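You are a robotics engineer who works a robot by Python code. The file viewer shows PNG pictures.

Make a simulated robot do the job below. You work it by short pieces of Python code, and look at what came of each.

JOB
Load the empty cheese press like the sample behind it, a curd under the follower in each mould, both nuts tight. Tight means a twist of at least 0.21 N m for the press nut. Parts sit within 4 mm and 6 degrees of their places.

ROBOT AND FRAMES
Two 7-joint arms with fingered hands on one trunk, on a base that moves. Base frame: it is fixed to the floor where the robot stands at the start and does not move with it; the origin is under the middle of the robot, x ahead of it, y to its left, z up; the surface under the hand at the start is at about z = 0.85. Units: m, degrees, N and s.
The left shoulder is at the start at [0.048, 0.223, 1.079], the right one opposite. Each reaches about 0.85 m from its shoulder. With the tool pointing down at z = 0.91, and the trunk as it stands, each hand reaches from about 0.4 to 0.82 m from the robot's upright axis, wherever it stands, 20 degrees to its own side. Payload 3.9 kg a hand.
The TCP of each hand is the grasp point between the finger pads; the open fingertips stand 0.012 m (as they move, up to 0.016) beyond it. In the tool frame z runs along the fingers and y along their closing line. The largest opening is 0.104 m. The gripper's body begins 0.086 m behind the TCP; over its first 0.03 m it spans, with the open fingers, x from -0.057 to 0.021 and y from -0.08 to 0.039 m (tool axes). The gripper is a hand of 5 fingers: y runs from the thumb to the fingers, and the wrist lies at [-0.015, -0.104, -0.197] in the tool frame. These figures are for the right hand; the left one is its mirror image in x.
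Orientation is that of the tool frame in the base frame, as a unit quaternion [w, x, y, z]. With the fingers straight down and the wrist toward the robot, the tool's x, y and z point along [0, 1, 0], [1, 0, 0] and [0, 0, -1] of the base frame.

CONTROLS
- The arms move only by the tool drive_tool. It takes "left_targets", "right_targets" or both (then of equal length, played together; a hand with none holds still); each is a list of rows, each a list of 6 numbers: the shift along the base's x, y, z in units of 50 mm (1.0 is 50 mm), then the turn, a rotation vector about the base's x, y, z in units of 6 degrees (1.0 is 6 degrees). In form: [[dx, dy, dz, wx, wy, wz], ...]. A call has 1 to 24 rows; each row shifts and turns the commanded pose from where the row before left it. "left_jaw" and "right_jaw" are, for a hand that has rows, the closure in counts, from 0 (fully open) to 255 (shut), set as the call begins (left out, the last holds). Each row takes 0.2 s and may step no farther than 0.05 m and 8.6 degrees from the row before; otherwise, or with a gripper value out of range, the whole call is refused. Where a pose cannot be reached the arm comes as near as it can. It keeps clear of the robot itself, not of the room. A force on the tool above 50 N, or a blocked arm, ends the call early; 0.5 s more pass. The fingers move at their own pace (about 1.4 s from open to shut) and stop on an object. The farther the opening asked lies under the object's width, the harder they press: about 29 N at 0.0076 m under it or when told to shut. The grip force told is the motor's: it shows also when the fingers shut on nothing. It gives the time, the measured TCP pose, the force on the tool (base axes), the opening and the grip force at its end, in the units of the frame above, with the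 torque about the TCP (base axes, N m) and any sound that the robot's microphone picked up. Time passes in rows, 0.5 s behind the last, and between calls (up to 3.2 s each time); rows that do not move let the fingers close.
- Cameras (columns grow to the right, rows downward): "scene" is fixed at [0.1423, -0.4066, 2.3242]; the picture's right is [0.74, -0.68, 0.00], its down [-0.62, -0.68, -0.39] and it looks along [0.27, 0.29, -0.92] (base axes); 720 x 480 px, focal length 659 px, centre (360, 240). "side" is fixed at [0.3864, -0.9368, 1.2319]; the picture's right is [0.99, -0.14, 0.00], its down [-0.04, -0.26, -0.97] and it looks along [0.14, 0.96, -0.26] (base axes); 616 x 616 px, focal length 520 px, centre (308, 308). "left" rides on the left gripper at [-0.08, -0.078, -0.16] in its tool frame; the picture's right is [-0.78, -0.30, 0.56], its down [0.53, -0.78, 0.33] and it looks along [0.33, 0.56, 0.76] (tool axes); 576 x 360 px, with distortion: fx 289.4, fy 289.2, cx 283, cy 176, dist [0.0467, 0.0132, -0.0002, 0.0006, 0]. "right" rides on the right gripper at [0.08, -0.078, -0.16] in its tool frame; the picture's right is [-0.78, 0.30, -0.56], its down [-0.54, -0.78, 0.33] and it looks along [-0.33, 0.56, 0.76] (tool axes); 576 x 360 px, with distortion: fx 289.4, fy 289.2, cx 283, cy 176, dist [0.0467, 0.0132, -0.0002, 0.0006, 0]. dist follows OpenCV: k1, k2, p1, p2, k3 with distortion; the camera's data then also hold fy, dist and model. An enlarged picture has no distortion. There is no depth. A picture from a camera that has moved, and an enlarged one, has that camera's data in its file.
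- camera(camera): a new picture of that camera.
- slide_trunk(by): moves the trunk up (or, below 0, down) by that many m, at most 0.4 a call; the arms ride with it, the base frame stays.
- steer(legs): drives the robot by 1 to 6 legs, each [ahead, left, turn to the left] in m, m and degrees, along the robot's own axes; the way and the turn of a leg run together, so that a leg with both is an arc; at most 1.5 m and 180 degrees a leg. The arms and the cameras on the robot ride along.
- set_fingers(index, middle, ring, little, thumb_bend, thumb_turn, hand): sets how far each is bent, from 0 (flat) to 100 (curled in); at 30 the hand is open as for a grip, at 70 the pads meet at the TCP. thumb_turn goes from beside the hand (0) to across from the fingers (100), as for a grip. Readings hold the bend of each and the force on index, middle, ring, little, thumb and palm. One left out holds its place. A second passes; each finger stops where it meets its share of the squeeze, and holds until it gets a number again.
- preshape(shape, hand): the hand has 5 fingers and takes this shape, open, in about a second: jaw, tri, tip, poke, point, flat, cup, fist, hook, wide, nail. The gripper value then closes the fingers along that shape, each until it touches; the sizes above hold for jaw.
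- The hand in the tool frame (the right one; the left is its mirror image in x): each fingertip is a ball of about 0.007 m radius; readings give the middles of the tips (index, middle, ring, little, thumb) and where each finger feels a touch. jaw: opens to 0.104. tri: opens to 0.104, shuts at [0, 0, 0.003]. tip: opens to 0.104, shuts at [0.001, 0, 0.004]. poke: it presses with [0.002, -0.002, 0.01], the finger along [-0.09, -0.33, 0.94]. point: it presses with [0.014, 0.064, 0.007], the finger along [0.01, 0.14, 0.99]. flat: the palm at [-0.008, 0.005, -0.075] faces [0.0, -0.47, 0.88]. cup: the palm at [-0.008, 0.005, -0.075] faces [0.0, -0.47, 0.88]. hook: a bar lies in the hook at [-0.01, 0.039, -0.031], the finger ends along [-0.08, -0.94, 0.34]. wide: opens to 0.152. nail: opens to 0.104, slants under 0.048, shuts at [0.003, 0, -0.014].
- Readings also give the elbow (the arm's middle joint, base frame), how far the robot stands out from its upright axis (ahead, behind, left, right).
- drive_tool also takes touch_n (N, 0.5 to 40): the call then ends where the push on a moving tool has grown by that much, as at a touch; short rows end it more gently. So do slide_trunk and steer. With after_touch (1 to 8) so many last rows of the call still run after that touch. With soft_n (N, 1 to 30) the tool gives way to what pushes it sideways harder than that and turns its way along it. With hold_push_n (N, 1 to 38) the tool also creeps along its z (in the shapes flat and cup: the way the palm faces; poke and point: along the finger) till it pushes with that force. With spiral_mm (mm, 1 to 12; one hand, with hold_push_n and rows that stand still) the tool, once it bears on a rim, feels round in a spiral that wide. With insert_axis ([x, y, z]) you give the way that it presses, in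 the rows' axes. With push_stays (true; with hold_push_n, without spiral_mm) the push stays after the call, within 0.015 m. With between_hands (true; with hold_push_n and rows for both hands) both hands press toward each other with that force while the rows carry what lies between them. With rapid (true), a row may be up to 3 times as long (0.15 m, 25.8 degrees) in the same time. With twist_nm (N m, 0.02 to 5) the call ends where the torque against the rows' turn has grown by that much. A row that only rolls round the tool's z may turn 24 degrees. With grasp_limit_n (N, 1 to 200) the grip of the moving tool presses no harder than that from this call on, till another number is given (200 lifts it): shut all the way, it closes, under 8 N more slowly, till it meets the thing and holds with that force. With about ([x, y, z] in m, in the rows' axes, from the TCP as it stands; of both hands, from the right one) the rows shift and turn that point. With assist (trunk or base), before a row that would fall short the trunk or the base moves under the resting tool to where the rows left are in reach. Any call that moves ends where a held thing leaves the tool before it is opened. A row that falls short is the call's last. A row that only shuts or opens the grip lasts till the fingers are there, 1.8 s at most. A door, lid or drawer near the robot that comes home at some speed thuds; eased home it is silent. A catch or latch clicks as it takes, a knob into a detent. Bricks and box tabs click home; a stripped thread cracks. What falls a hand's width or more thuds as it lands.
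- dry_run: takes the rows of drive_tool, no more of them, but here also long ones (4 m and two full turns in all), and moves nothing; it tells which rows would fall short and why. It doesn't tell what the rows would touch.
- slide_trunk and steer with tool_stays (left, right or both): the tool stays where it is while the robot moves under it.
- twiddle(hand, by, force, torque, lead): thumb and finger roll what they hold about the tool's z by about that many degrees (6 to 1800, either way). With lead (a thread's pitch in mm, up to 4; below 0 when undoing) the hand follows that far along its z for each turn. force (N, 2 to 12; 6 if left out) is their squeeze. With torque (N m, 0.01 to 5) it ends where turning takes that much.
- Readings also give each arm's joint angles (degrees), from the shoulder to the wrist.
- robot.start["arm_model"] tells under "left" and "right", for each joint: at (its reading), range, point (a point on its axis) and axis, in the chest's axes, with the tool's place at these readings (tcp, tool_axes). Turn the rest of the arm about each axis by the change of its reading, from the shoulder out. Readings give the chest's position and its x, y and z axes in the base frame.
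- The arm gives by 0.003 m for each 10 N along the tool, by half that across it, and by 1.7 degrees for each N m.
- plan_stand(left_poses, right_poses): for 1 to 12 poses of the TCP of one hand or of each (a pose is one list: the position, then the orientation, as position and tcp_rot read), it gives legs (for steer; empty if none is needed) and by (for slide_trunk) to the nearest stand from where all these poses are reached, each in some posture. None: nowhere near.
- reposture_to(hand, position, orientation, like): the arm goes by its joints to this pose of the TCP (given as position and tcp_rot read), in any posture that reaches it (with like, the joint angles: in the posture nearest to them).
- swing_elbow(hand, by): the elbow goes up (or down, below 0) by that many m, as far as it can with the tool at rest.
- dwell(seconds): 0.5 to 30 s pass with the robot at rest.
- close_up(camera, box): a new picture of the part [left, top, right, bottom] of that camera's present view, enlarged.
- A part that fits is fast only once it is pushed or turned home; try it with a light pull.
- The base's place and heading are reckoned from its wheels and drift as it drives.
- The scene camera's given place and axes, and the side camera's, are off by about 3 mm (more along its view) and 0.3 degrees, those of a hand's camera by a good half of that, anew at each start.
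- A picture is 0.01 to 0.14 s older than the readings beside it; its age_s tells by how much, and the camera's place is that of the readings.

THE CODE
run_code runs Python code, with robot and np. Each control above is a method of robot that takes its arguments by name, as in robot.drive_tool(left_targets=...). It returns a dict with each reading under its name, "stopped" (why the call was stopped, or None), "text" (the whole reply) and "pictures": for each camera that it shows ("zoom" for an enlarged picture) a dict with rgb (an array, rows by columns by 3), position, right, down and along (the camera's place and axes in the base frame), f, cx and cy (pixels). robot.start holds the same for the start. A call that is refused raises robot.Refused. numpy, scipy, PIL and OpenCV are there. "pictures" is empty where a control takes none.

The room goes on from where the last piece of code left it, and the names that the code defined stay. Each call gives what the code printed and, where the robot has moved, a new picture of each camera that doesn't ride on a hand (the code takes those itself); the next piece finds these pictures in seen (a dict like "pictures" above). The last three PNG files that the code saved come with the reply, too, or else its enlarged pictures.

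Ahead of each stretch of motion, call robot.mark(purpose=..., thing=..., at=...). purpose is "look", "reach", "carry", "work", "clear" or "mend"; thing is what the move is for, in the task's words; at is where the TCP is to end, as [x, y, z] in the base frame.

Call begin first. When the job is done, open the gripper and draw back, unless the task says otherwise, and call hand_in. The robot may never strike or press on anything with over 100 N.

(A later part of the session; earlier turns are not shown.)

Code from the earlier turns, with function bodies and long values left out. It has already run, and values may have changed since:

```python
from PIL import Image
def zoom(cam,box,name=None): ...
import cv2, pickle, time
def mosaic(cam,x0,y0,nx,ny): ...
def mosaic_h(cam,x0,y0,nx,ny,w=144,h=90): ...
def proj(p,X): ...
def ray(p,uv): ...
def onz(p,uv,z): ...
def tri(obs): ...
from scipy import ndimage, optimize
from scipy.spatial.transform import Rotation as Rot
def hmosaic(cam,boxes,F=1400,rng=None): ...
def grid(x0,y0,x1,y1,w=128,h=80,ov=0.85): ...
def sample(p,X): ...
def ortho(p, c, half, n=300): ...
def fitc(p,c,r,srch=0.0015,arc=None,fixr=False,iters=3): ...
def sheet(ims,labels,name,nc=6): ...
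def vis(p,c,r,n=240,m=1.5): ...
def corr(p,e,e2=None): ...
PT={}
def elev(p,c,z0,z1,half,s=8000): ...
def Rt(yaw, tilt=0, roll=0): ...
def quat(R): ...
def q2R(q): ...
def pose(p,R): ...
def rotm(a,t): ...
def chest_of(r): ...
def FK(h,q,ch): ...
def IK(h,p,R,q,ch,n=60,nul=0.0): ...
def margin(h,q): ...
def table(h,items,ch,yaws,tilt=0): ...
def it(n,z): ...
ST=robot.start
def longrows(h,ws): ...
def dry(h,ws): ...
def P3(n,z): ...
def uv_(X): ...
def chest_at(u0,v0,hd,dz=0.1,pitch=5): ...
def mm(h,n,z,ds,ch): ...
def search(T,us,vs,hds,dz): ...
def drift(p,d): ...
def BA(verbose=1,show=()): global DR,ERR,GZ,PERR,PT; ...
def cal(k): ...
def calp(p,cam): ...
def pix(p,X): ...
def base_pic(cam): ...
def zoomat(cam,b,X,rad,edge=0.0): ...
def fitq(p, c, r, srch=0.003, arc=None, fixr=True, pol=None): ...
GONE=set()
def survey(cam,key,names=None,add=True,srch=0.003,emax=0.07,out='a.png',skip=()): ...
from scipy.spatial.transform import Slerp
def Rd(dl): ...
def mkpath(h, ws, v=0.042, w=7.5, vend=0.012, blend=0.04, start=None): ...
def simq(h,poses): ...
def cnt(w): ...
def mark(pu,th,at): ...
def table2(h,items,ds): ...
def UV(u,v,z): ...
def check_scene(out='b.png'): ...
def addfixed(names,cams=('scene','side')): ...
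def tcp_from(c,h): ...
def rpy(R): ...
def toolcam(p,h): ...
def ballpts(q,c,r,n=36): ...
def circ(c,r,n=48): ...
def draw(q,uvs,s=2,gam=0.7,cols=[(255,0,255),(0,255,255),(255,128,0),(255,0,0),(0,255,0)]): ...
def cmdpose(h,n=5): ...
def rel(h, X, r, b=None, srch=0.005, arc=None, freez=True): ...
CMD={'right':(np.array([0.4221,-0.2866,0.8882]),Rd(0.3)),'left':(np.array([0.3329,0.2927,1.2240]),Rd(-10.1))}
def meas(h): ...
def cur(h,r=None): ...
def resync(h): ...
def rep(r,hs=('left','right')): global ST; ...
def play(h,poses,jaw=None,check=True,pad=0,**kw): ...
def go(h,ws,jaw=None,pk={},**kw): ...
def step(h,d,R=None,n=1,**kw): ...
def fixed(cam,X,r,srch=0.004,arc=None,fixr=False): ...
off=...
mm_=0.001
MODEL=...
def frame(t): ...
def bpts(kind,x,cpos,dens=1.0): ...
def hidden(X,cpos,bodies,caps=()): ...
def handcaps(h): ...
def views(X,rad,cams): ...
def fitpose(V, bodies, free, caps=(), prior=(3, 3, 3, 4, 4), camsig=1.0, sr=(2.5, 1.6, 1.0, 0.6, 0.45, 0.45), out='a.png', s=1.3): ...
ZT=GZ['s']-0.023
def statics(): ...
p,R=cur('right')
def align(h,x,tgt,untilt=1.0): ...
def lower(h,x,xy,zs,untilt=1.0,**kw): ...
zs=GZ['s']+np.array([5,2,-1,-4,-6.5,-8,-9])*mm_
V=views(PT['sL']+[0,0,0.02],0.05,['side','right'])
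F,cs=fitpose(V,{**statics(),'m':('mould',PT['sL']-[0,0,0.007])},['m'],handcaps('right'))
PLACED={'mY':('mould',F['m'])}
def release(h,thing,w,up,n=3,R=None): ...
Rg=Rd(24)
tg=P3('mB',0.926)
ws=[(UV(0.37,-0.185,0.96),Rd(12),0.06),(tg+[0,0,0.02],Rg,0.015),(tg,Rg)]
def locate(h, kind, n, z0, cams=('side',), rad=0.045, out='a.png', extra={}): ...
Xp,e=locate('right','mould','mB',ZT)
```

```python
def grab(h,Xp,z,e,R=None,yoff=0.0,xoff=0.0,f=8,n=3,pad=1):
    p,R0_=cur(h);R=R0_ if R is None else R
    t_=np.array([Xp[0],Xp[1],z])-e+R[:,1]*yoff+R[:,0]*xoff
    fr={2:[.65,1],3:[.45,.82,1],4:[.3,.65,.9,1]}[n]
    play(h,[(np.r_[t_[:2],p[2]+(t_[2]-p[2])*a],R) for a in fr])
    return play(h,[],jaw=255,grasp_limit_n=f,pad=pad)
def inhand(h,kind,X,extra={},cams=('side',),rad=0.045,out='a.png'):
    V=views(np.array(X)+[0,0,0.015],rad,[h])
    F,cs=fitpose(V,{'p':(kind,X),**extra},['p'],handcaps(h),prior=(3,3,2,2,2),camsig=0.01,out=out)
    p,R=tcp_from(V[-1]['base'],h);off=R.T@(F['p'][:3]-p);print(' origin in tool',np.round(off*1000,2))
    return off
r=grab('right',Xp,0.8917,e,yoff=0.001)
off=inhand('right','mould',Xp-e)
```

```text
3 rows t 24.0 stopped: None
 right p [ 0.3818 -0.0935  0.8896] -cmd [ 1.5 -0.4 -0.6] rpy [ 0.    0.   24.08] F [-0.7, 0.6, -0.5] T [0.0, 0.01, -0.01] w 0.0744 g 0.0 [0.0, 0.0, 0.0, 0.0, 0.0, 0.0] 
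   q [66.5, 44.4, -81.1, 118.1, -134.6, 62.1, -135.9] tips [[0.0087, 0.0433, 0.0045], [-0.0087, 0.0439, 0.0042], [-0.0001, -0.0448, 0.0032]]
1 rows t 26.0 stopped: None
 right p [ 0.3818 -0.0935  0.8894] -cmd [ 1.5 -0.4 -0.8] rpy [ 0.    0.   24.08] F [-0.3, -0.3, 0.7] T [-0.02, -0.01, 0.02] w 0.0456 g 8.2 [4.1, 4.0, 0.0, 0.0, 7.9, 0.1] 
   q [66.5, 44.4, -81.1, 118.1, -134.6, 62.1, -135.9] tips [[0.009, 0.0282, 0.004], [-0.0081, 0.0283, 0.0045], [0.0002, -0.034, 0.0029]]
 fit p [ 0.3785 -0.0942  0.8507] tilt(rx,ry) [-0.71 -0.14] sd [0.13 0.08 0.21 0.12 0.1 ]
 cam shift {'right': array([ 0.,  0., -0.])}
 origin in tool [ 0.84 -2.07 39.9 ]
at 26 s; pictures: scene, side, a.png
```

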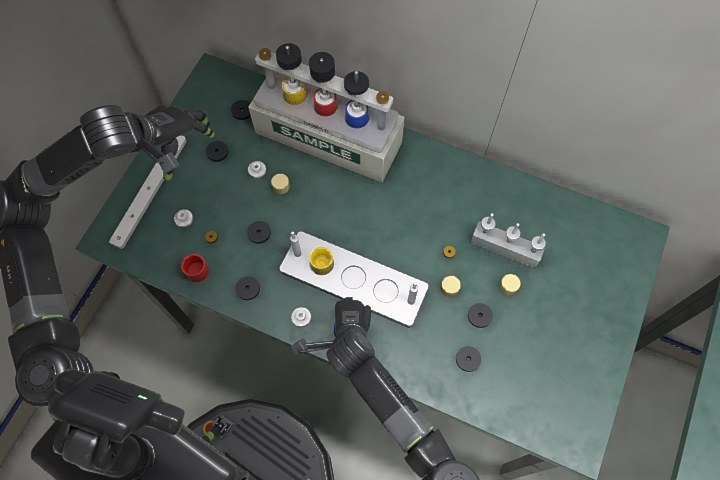

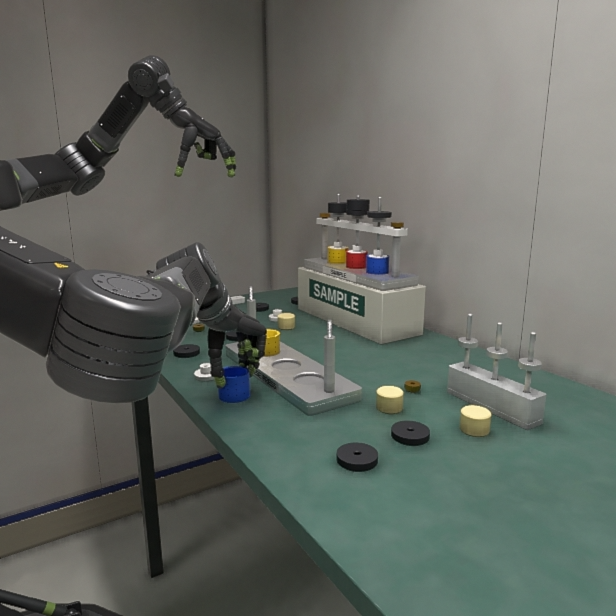

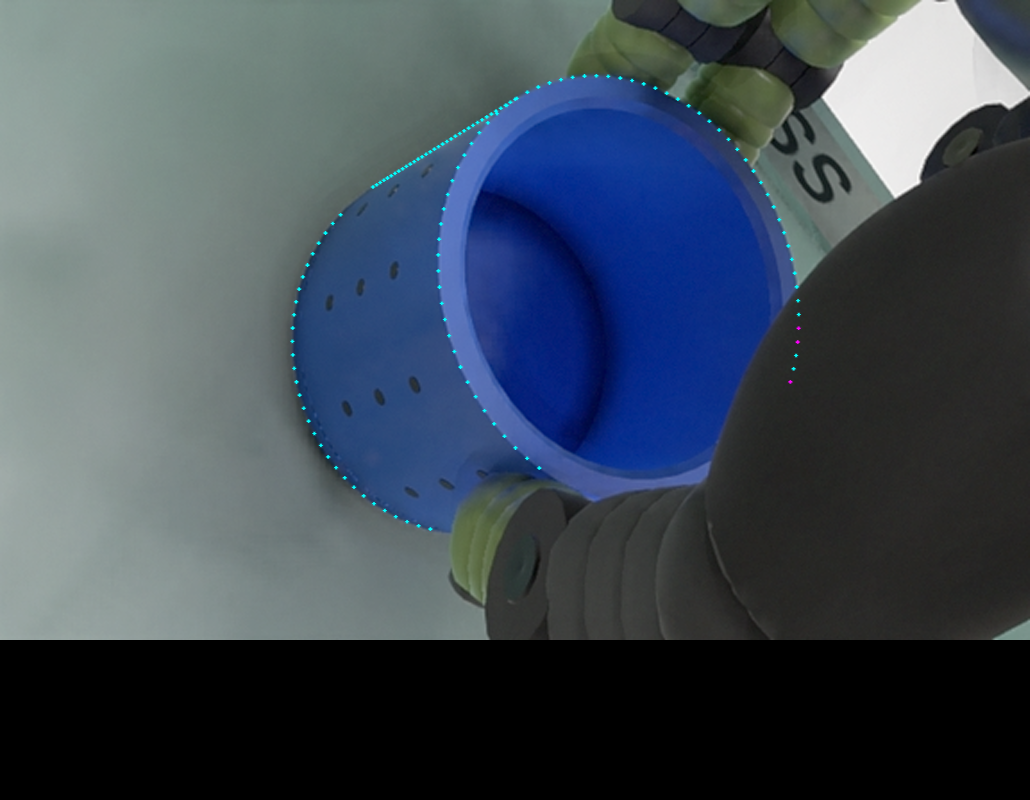

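```python
GONE.add('mB')
Rg=Rd(22);tgt=P3('sR',GZ['s']+0.006)-Rg@off-e
p0,R0_=cur('right')
ws=[(p0+[0,0,0.05],R0_,0.025),(tgt+[0,0,0.028],Rg,0.02),(tgt,Rg)]
mark('carry','blue mould',tgt-[0,0,0.013])
r=go('right',ws,pk=dict(vend=0.007,v=0.035))
def hover(h,kind,off,tn,zt,cams=('side',),rad=0.05,extra={},more=[],out='a.png',prior=(3,3,3,4,4),sr=(2.5,1.6,1.0,0.6,0.45,0.45)):
    p,R=cur(h);X=p+R@off+EH[h]
    V=views(X+[0,0,0.012],rad,list(cams)+[h])
    for Xi,ri,ci in more:V+=views(Xi,ri,ci)
    F,cs=fitpose(V,{**statics(),**PLACED,**extra,'p':(kind,X)},['p'],handcaps(h),out=out,prior=prior,sr=sr)
    print(' origin - target',np.round((F['p'][:3]-np.r_[tn[:2],zt])*1000,2))
    return F['p']
EH={'right':e,'left':np.zeros(3)}
x=hover('right','mould',off,PT['sR'],GZ['s'],more=[(PT['postR']-[0,0,0.02],0.06,['side','scene'])])
```

```text
9 rows t 28.2 stopped: None
 right p [ 0.5147 -0.0881  0.9204] -cmd [ 1.3 -1.8  1.2] rpy [ 0.11  0.04 22.23] F [-0.8, -0.1, 0.2] T [-0.01, -0.04, -0.01] w 0.0457 g 7.9 [4.0, 4.0, 0.1, 0.0, 7.9, 0.0] 
   q [73.6, 36.9, -77.5, 90.3, -117.9, 56.8, -156.6] tips [[0.009, 0.0282, 0.004], [-0.0081, 0.0283, 0.0045], [0.0002, -0.034, 0.0029]]
 fit p [ 0.5098 -0.0869  0.8817] tilt(rx,ry) [0.59 0.45] sd [0.04 0.06 0.04 0.07 0.07]
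 cam shift {'right': array([-0.39,  1.1 ,  1.42])}
 origin - target [-0.81 -0.01  6.93]
at 28 s; pictures: scene, side, a.png
```

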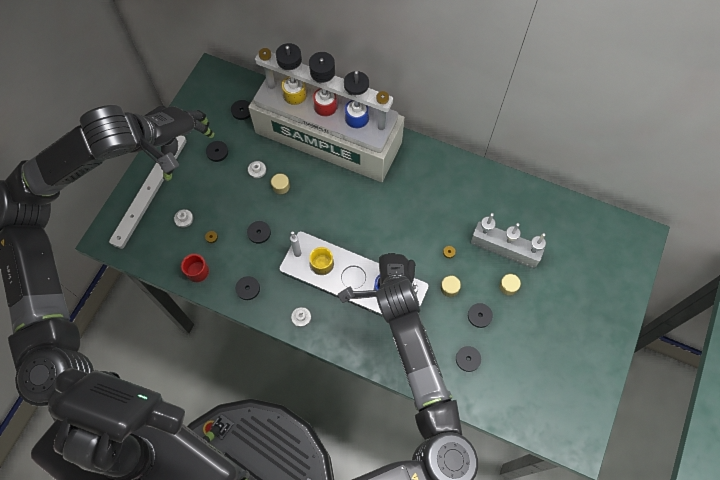

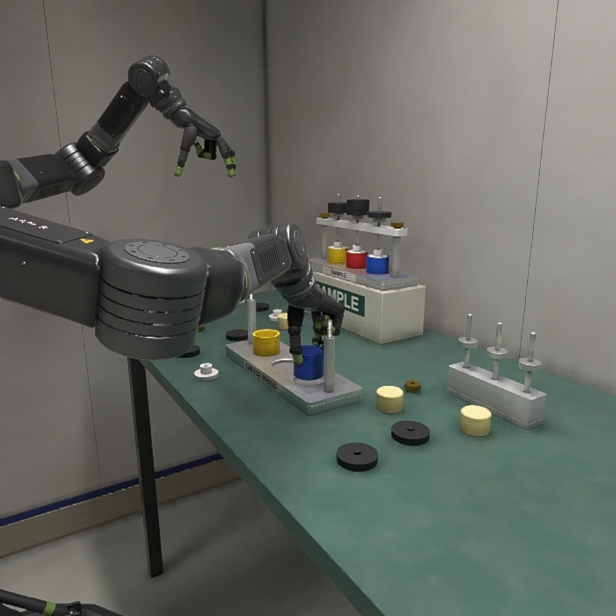

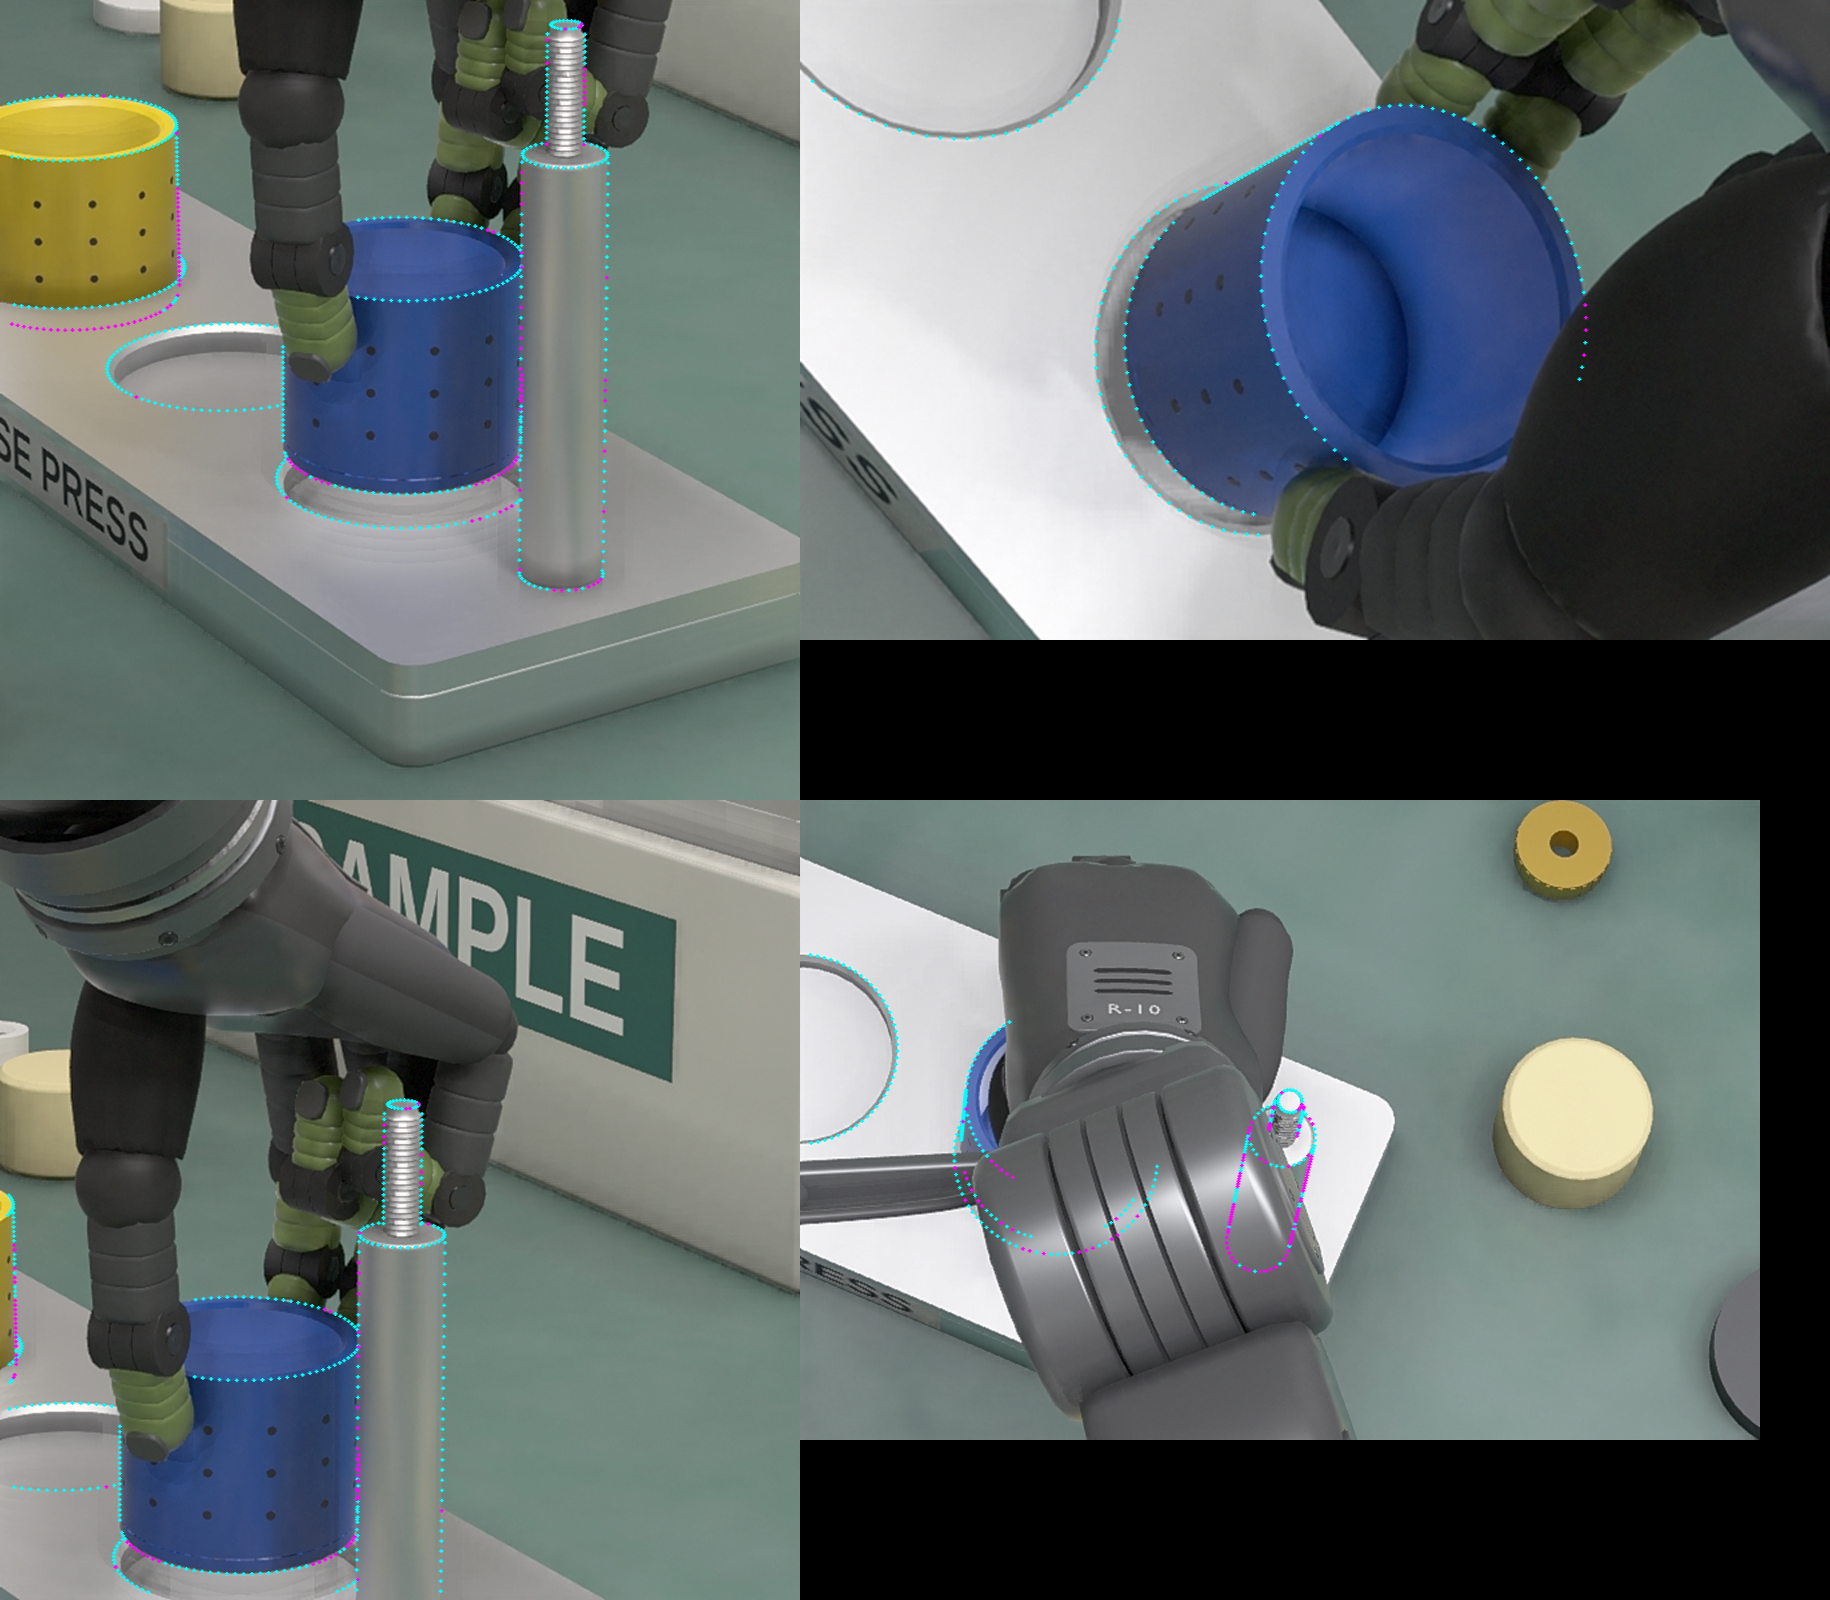

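```python
zs=GZ['s']+np.array([4,0.5,-3,-6,-7.5,-8.5])*mm_
r=lower('right',x,PT['sR']-[0.0003,0,0],zs,touch_n=3,untilt=0.7)
MODEL['mould_in']=dict(solid=[(27,0,46)],circ=[(27,46),(23,44.5)],side=[(27,9,45)])
PLACED['mY']=('mould_in',PLACED['mY'][1])
x=hover('right','mould_in',off,PT['sR'],GZ['s'])
```

```text
6 rows t 30.2 stopped: stopped in row 6 (right hand): the force on the tool changed by as much as was asked; the commanded pose now lies on the row's line, as far along as the tool got
  > stopped in row 6 (right hand): the force on the tool changed by as much as was asked; the commanded pose now lies on the row's line, as far along as the tool got
 right p [ 0.515  -0.0872  0.9059] -cmd [ 1.3 -1.2  2.1] rpy [-0.4   0.08 22.19] F [-0.6, -0.1, 1.6] T [0.01, -0.01, 0.0] w 0.0458 g 7.8 [4.3, 4.2, 0.0, 0.1, 8.2, 0.0] 
   q [72.5, 36.5, -78.2, 89.7, -119.5, 55.5, -156.4] tips [[0.009, 0.0282, 0.004], [-0.0081, 0.0283, 0.0045], [0.0009, -0.0334, 0.0024]]
  resync right dry [ 0.5143 -0.0867  0.9049] read [ 0.515  -0.0872  0.9059] cam [ 0.5142 -0.0869  0.9077]
 fit p [ 0.511  -0.0867  0.8677] tilt(rx,ry) [-0.15  0.03] sd [0.09 0.09 0.06 0.1  0.11]
 cam shift {'right': array([-0.45,  0.81, -0.2 ])}
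 origin - target [ 0.42  0.13 -7.06]
at 30 s; pictures: scene, side, a.png
```

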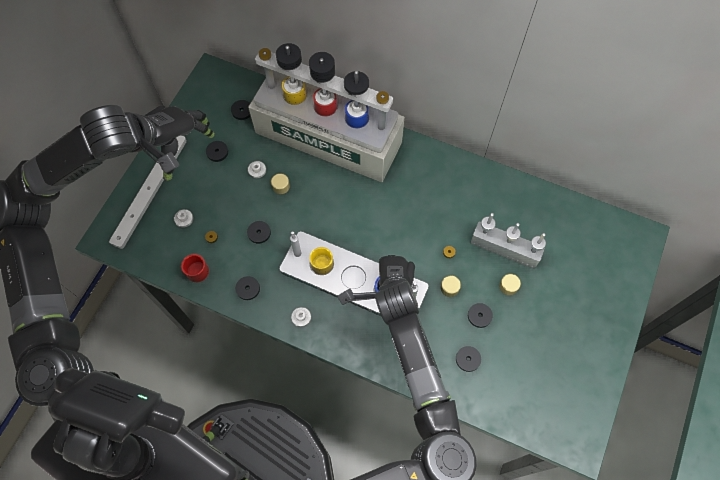

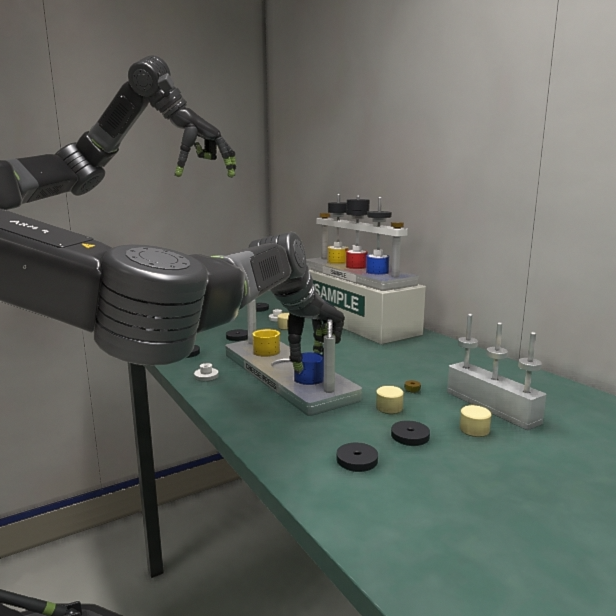

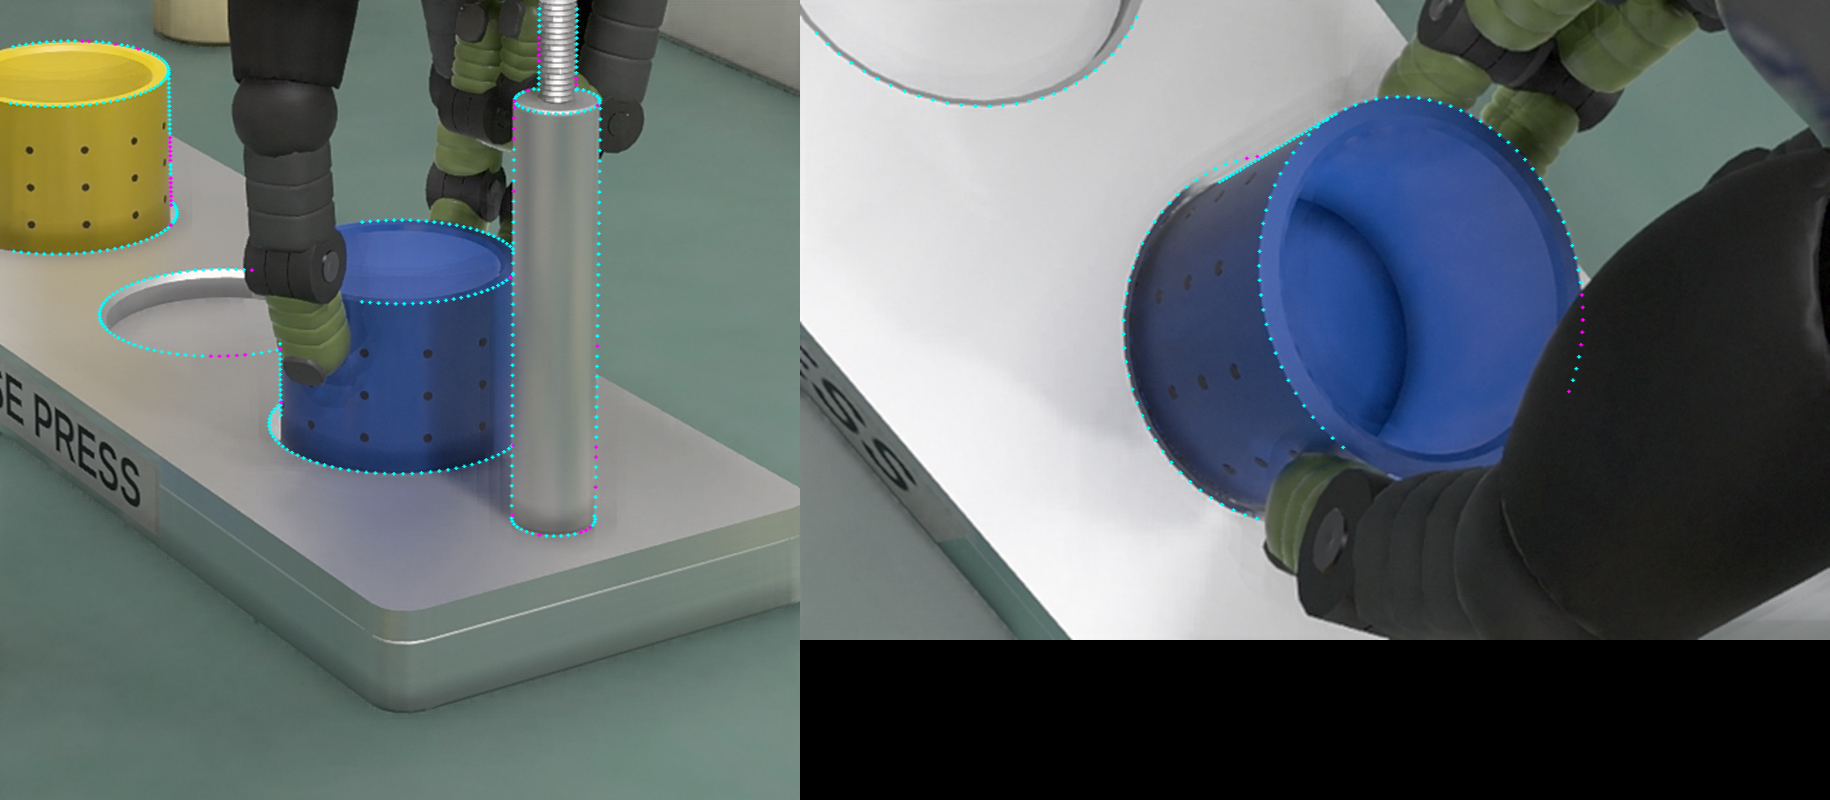

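```python
PLACED['mB']=('mould_in',x)
CMD['right']=(np.array([0.5137,-0.0860,0.9049]),CMD['right'][1])
def resync(h,line=None):
    p,R,_=cmdpose(h,5)
    if line is not None:
        a,b_=line;d=b_[0]-a[0];t_=np.clip((p-a[0])@d/max(d@d,1e-12),-0.5,1) if np.linalg.norm(d)>1e-4 else 1
        CMD[h]=(a[0]+t_*d,b_[1]);print('  resync on line',h,'dry',p,'->',CMD[h][0])
    else:
        pm,Rm_=meas(h);pc,Rc=tcp_from(base_pic(h),h)
        CMD[h]=(p,Rot.from_matrix([Rm_,Rc]).mean().as_matrix());print('  resync',h,'dry',p,'read',pm,'cam',pc)
import re
def play(h,poses,jaw=None,check=True,pad=0,**kw):
    poses=list(poses)+[poses[-1] if len(poses) else cur(h)]*pad
    rows=longrows(h,poses);allp=[cur(h)]+poses
    if check and np.abs(rows).max()>1e-9:
        t_=robot.dry_run(**{h+'_targets':rows[:24]})['text']
        if 'every row is in reach' not in t_: print('NOT MOVED:',t_);raise RuntimeError('reach')
    for i in range(0,len(rows),24):
        a={h+'_targets':rows[i:i+24],**kw}
        if jaw is not None and i==0:a[h+'_jaw']=jaw
        r=robot.drive_tool(**a);j=min(i+23,len(poses)-1);CMD[h]=(np.array(poses[j][0],float),poses[j][1]);print(len(rows),'rows',end=' ');rep(r,[h])
        m=re.search(r'stopped in row (\d+)',r['stopped'] or '')
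        if 'hold_push_n' in kw or 'soft_n' in kw:resync(h)
        elif m and 'row\'s line' in r['stopped'] and 'after_touch' not in kw:k=i+int(m.group(1));resync(h,(allp[k-1],allp[k]))
        elif r['stopped']:resync(h)
        if r['stopped']:break
    return r
r=release('right','blue mould',0.066,0.036)
Rg=Rd(-15);tg=P3('cR1',0.912)-EH['right']
ws=[(UV(0.44,-0.286,1.035),Rd(16),0.03),(UV(0.505,-0.415,1.035),Rg,0.04),(tg,Rg)]
print(simq('right',mkpath('right',ws)))
mark('reach','curd',P3('cR1',0.88))
r=go('right',ws,pk=dict(vend=0.008))
def table3(h,items,ds,fw):
    ch=chest_of(ST);ch=(ch[0]+fw*np.array([np.cos(np.radians(13.6)),np.sin(np.radians(13.6)),0]),ch[1]);print(h,' '*6,' '.join(f'{y:4d}' for y in ds))
    for n,z in items:
        out=[]
        for y in ds:
            q,e_=IK(h,P3(n,z),Rd(y),np.radians(ST[h+'_joint angles']),ch,nul=0.5);m=margin(h,q)
            out.append(f'{min(m.min(),99):2.0f}j{m.argmin()+1}' if e_<1e-3 else '   .')
        print(f'{n+"@"+str(z):12s}',' '.join(out))
table3('left',[('cL',.88),('f2',.87),('f3',.87),('bar3',.86),('bar3',1.0),('nutL',.86),('sL',.92),('sM',1.02),('postL',1.0),('wL1',.86),('wL2',.86),('wL3',.86),('wL4',.86),('sL',1.07)],range(-90,31,10),0.11)
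table3('right',[('cR2',.88),('f1',.87),('nutR',.86),('sM',.92),('sR',.92),('postR',1.0),('pl1',.945),('pl3',.945),('pl3',1.0),('sL',1.09),('sR',1.09),('wR1',.86),('wR2',.86),('wL1',.86)],range(-50,61,10),0.11)
```

```text
4 rows t 32.3 stopped: None
 right p [ 0.515  -0.0868  0.942 ] -cmd [ 1.3 -0.8  1.1] rpy [-0.4   0.08 22.19] F [0.3, -0.2, -0.1] T [0.02, 0.02, 0.01] w 0.0645 g 0.0 [0.1, 0.1, 0.1, 0.0, 0.1, 0.0] 
   q [75.8, 37.0, -77.0, 91.4, -116.8, 59.2, -156.3] tips [[0.009, 0.039, 0.004], [-0.0083, 0.04, 0.0041], [0.0002, -0.0409, 0.0031]]
((17, 7), np.float64(0.0003), array([  76.,   34.,  -78.,   70., -129.,   61., -133.]), array([ 0.3145, -0.4229,  1.1223]))
12 rows t 35.1 stopped: None
 right p [ 0.6327 -0.1785  0.9107] -cmd [2.  1.  0.2] rpy [  0.01   0.16 -15.42] F [-0.1, -0.3, 0.3] T [0.02, 0.01, 0.0] w 0.0645 g 0.0 [0.0, 0.1, 0.0, 0.0, 0.1, 0.1] 
   q [76.4, 33.9, -79.0, 69.9, -128.9, 60.9, -132.4] tips [[0.009, 0.039, 0.004], [-0.0083, 0.04, 0.0041], [0.0002, -0.0409, 0.0031]]
left         -90  -80  -70  -60  -50  -40  -30  -20  -10    0   10   20   30
cL@0.88      40j6 47j6 54j6 59j6 56j4 52j4 48j4 46j4 44j4 43j4 39j6 33j6 27j6
f2@0.87      39j5 39j5 39j4 35j4 31j4 27j4 23j4 20j4 17j4 14j4 12j4 11j4 11j4
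f3@0.87      35j6 42j6 49j6 57j6 63j6 60j4 56j4 52j4 50j4 48j4 48j4 41j6 35j6
bar3@0.86    34j5 30j5 28j5 27j5 30j5 35j5 45j5 43j4 39j4 35j4 32j4 30j4 29j4
bar3@1.0     22j6 30j6 37j5 38j5 42j5 44j2 42j2 37j4 33j4 30j4 27j4 24j4 23j4
nutL@0.86    34j4 30j4 27j4 23j4 19j4 16j4 13j4 10j4  8j4  6j4  6j4  6j4  6j4
sL@0.92      38j4 34j4 31j4 27j4 25j4 23j4 22j4 22j4 23j4 21j6 18j6 16j6 15j6
sM@1.02      45j4 41j4 38j4 35j4 33j4 32j4 31j4 32j6 28j6 26j6 23j6 22j6 20j6
postL@1.0    33j4 29j4 25j4 21j4 18j4 16j4 15j4 14j4 14j4 15j4 17j4 19j6 18j6
wL1@0.86     12j4  9j4  6j4  3j4  0j4    .    .    .    .    .    .  0j6  0j6
wL2@0.86     41j4 37j4 33j4 29j4 26j4 23j4 20j4 18j4 17j4 17j4 17j4 18j4 15j6
wL3@0.86     22j4 32j6 40j6 49j6 57j6 65j6 68j4 64j4 60j4 57j4 55j4 54j4 48j6
wL4@0.86        .    .    .    .    .    .    .  5j4 27j4 34j4 38j4 39j4 38j4
sL@1.07      38j4 34j4 30j4 27j4 25j4 23j4 22j4 22j4 23j4 25j4 24j6 22j6 21j6
right         -50  -40  -30  -20  -10    0   10   20   30   40   50   60
cR2@0.88     36j5 36j5 38j5 43j5 28j7  8j7    .    .    .    .    .    .
f1@0.87      12j2 14j2 16j2 19j4 16j4 14j4 12j4 12j4 12j4 13j4 14j4 17j4
nutR@0.86    38j5 35j5 33j5 34j5 37j5 40j7 23j7  1j7    .    .    .    .
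sM@0.92      25j6 27j6 29j6 30j4 28j4 27j4 27j4 28j4 30j4 30j7 12j7    .
sR@0.92      25j6 27j6 27j4 25j4 24j4 24j4 25j4 27j4 29j4 13j7    .    .
postR@1.0    23j6 25j6 24j4 23j4 22j4 23j4 24j4 27j4 12j7    .    .    .
pl1@0.945    40j2 44j2 46j3 42j7 28j7 11j7    .    .    .    .    .    .
pl3@0.945    31j4 36j4 32j7 17j7  0j7    .    .    .    .    .    .    .
pl3@1.0      33j4 38j4 31j7 17j7  0j7    .    .    .    .    .    .    .
sL@1.09      19j2 22j2 25j2 29j2 33j2 35j4 34j4 34j4 35j4 31j7 16j7  1j7
sR@1.09      22j6 24j6 26j6 26j4 25j4 25j4 26j4 28j4 21j7  7j7    .    .
wR1@0.86     26j5 24j5 24j5 27j5 33j5 31j7 12j7    .    .    .    .    .
wR2@0.86     18j5 17j5 17j5 20j5 25j5 29j4 16j7  0j3    .    .    .    .
wL1@0.86        .    .  0j2  0j2  3j2  6j2 10j2 14j2 18j2 20j5 23j5 26j2
at 35 s; pictures: scene, side
```

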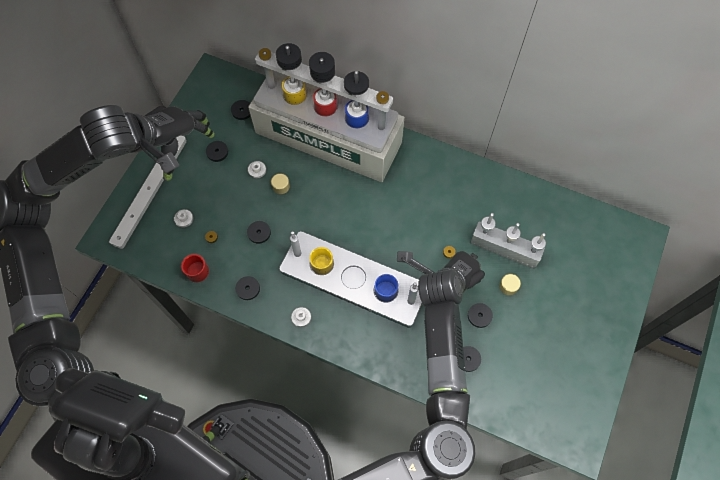

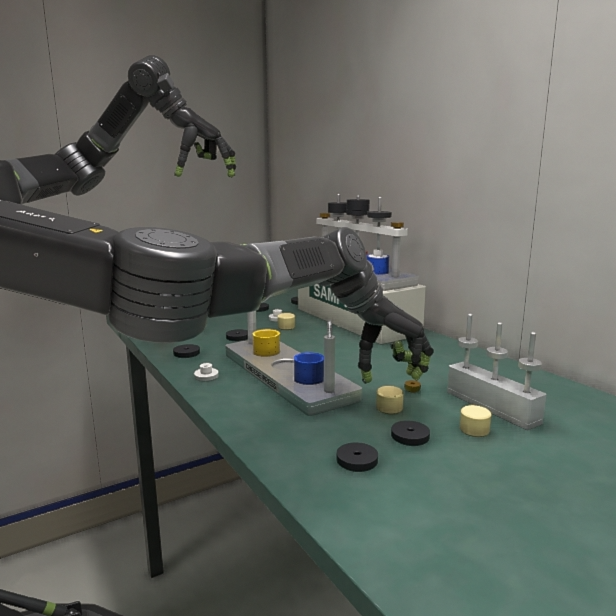

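```python
p,R,_=cmdpose('left');print(p,CMD['left'][0])
Rg=Rd(-50);tg=P3('mR',0.926)
ws=[(tg+[0,0,0.07],Rg,0.05),(tg,Rg)]
print(simq('left',mkpath('left',ws)+[(P3('mR',0.89),Rg),(P3('mR',0.96),Rg),(UV(0.32,-0.06,0.97),Rd(-45)),(P3('sM',0.96),Rd(-40)),(P3('sM',0.905),Rd(-40))]))
mark('reach','red mould',P3('mR',0.89))
r=go('left',ws,jaw=cnt(0.074),pk=dict(vend=0.008))
Xp,e=locate('left','mould','mR',ZT,cams=('side','scene'))
pz=zoom('left',[190,140,390,330]);q=toolcam(pz,'left');tips=np.array(ST['left_fingertips'])
Image.fromarray(draw(q,[np.concatenate([ballpts(q,tips[i],[.0067,.0067,0,0,.008][i]) for i in(0,1,4)])],3)).save('b.png')
```

```text
[0.332  0.2925 1.2246] [0.3329 0.2927 1.224 ]
((15, 4), np.float64(0.0003), array([ 69.,  17., -75.,  85.,  46., -66.,  38.]), array([0.1758, 0.2531, 1.0779]))
11 rows t 38.6 stopped: None
 left p [0.2185 0.2536 0.9285] -cmd [-0.1 -0.4  2.5] rpy [ -0.04   0.16 -50.01] F [0.3, -0.4, 1.0] T [-0.03, -0.01, 0.0] w 0.0735 g 0.0 [0.0, 0.1, 0.0, 0.0, 0.0, 0.1] 
   q [55.1, 87.6, -67.4, 128.3, 79.0, -43.3, 1.9] tips [[-0.0081, 0.044, 0.0038], [0.0087, 0.0447, 0.0038], [-0.0002, -0.0447, 0.0027]]
 fit p [0.2185 0.254  0.8518] tilt(rx,ry) [ 0. -0.] sd [0.03 0.06 0.08 0.01 0.01]
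 cam shift {'left': array([-1.9 , -0.93,  1.16])}
 part moved [-0.06 -0.03  0.03] true TCP [0.2177 0.2526 0.9288] -cmd [-0.83 -1.42  2.83] rpy [ -0.1    0.21 -50.09]
at 39 s; pictures: scene, side, a.png, b.png
```

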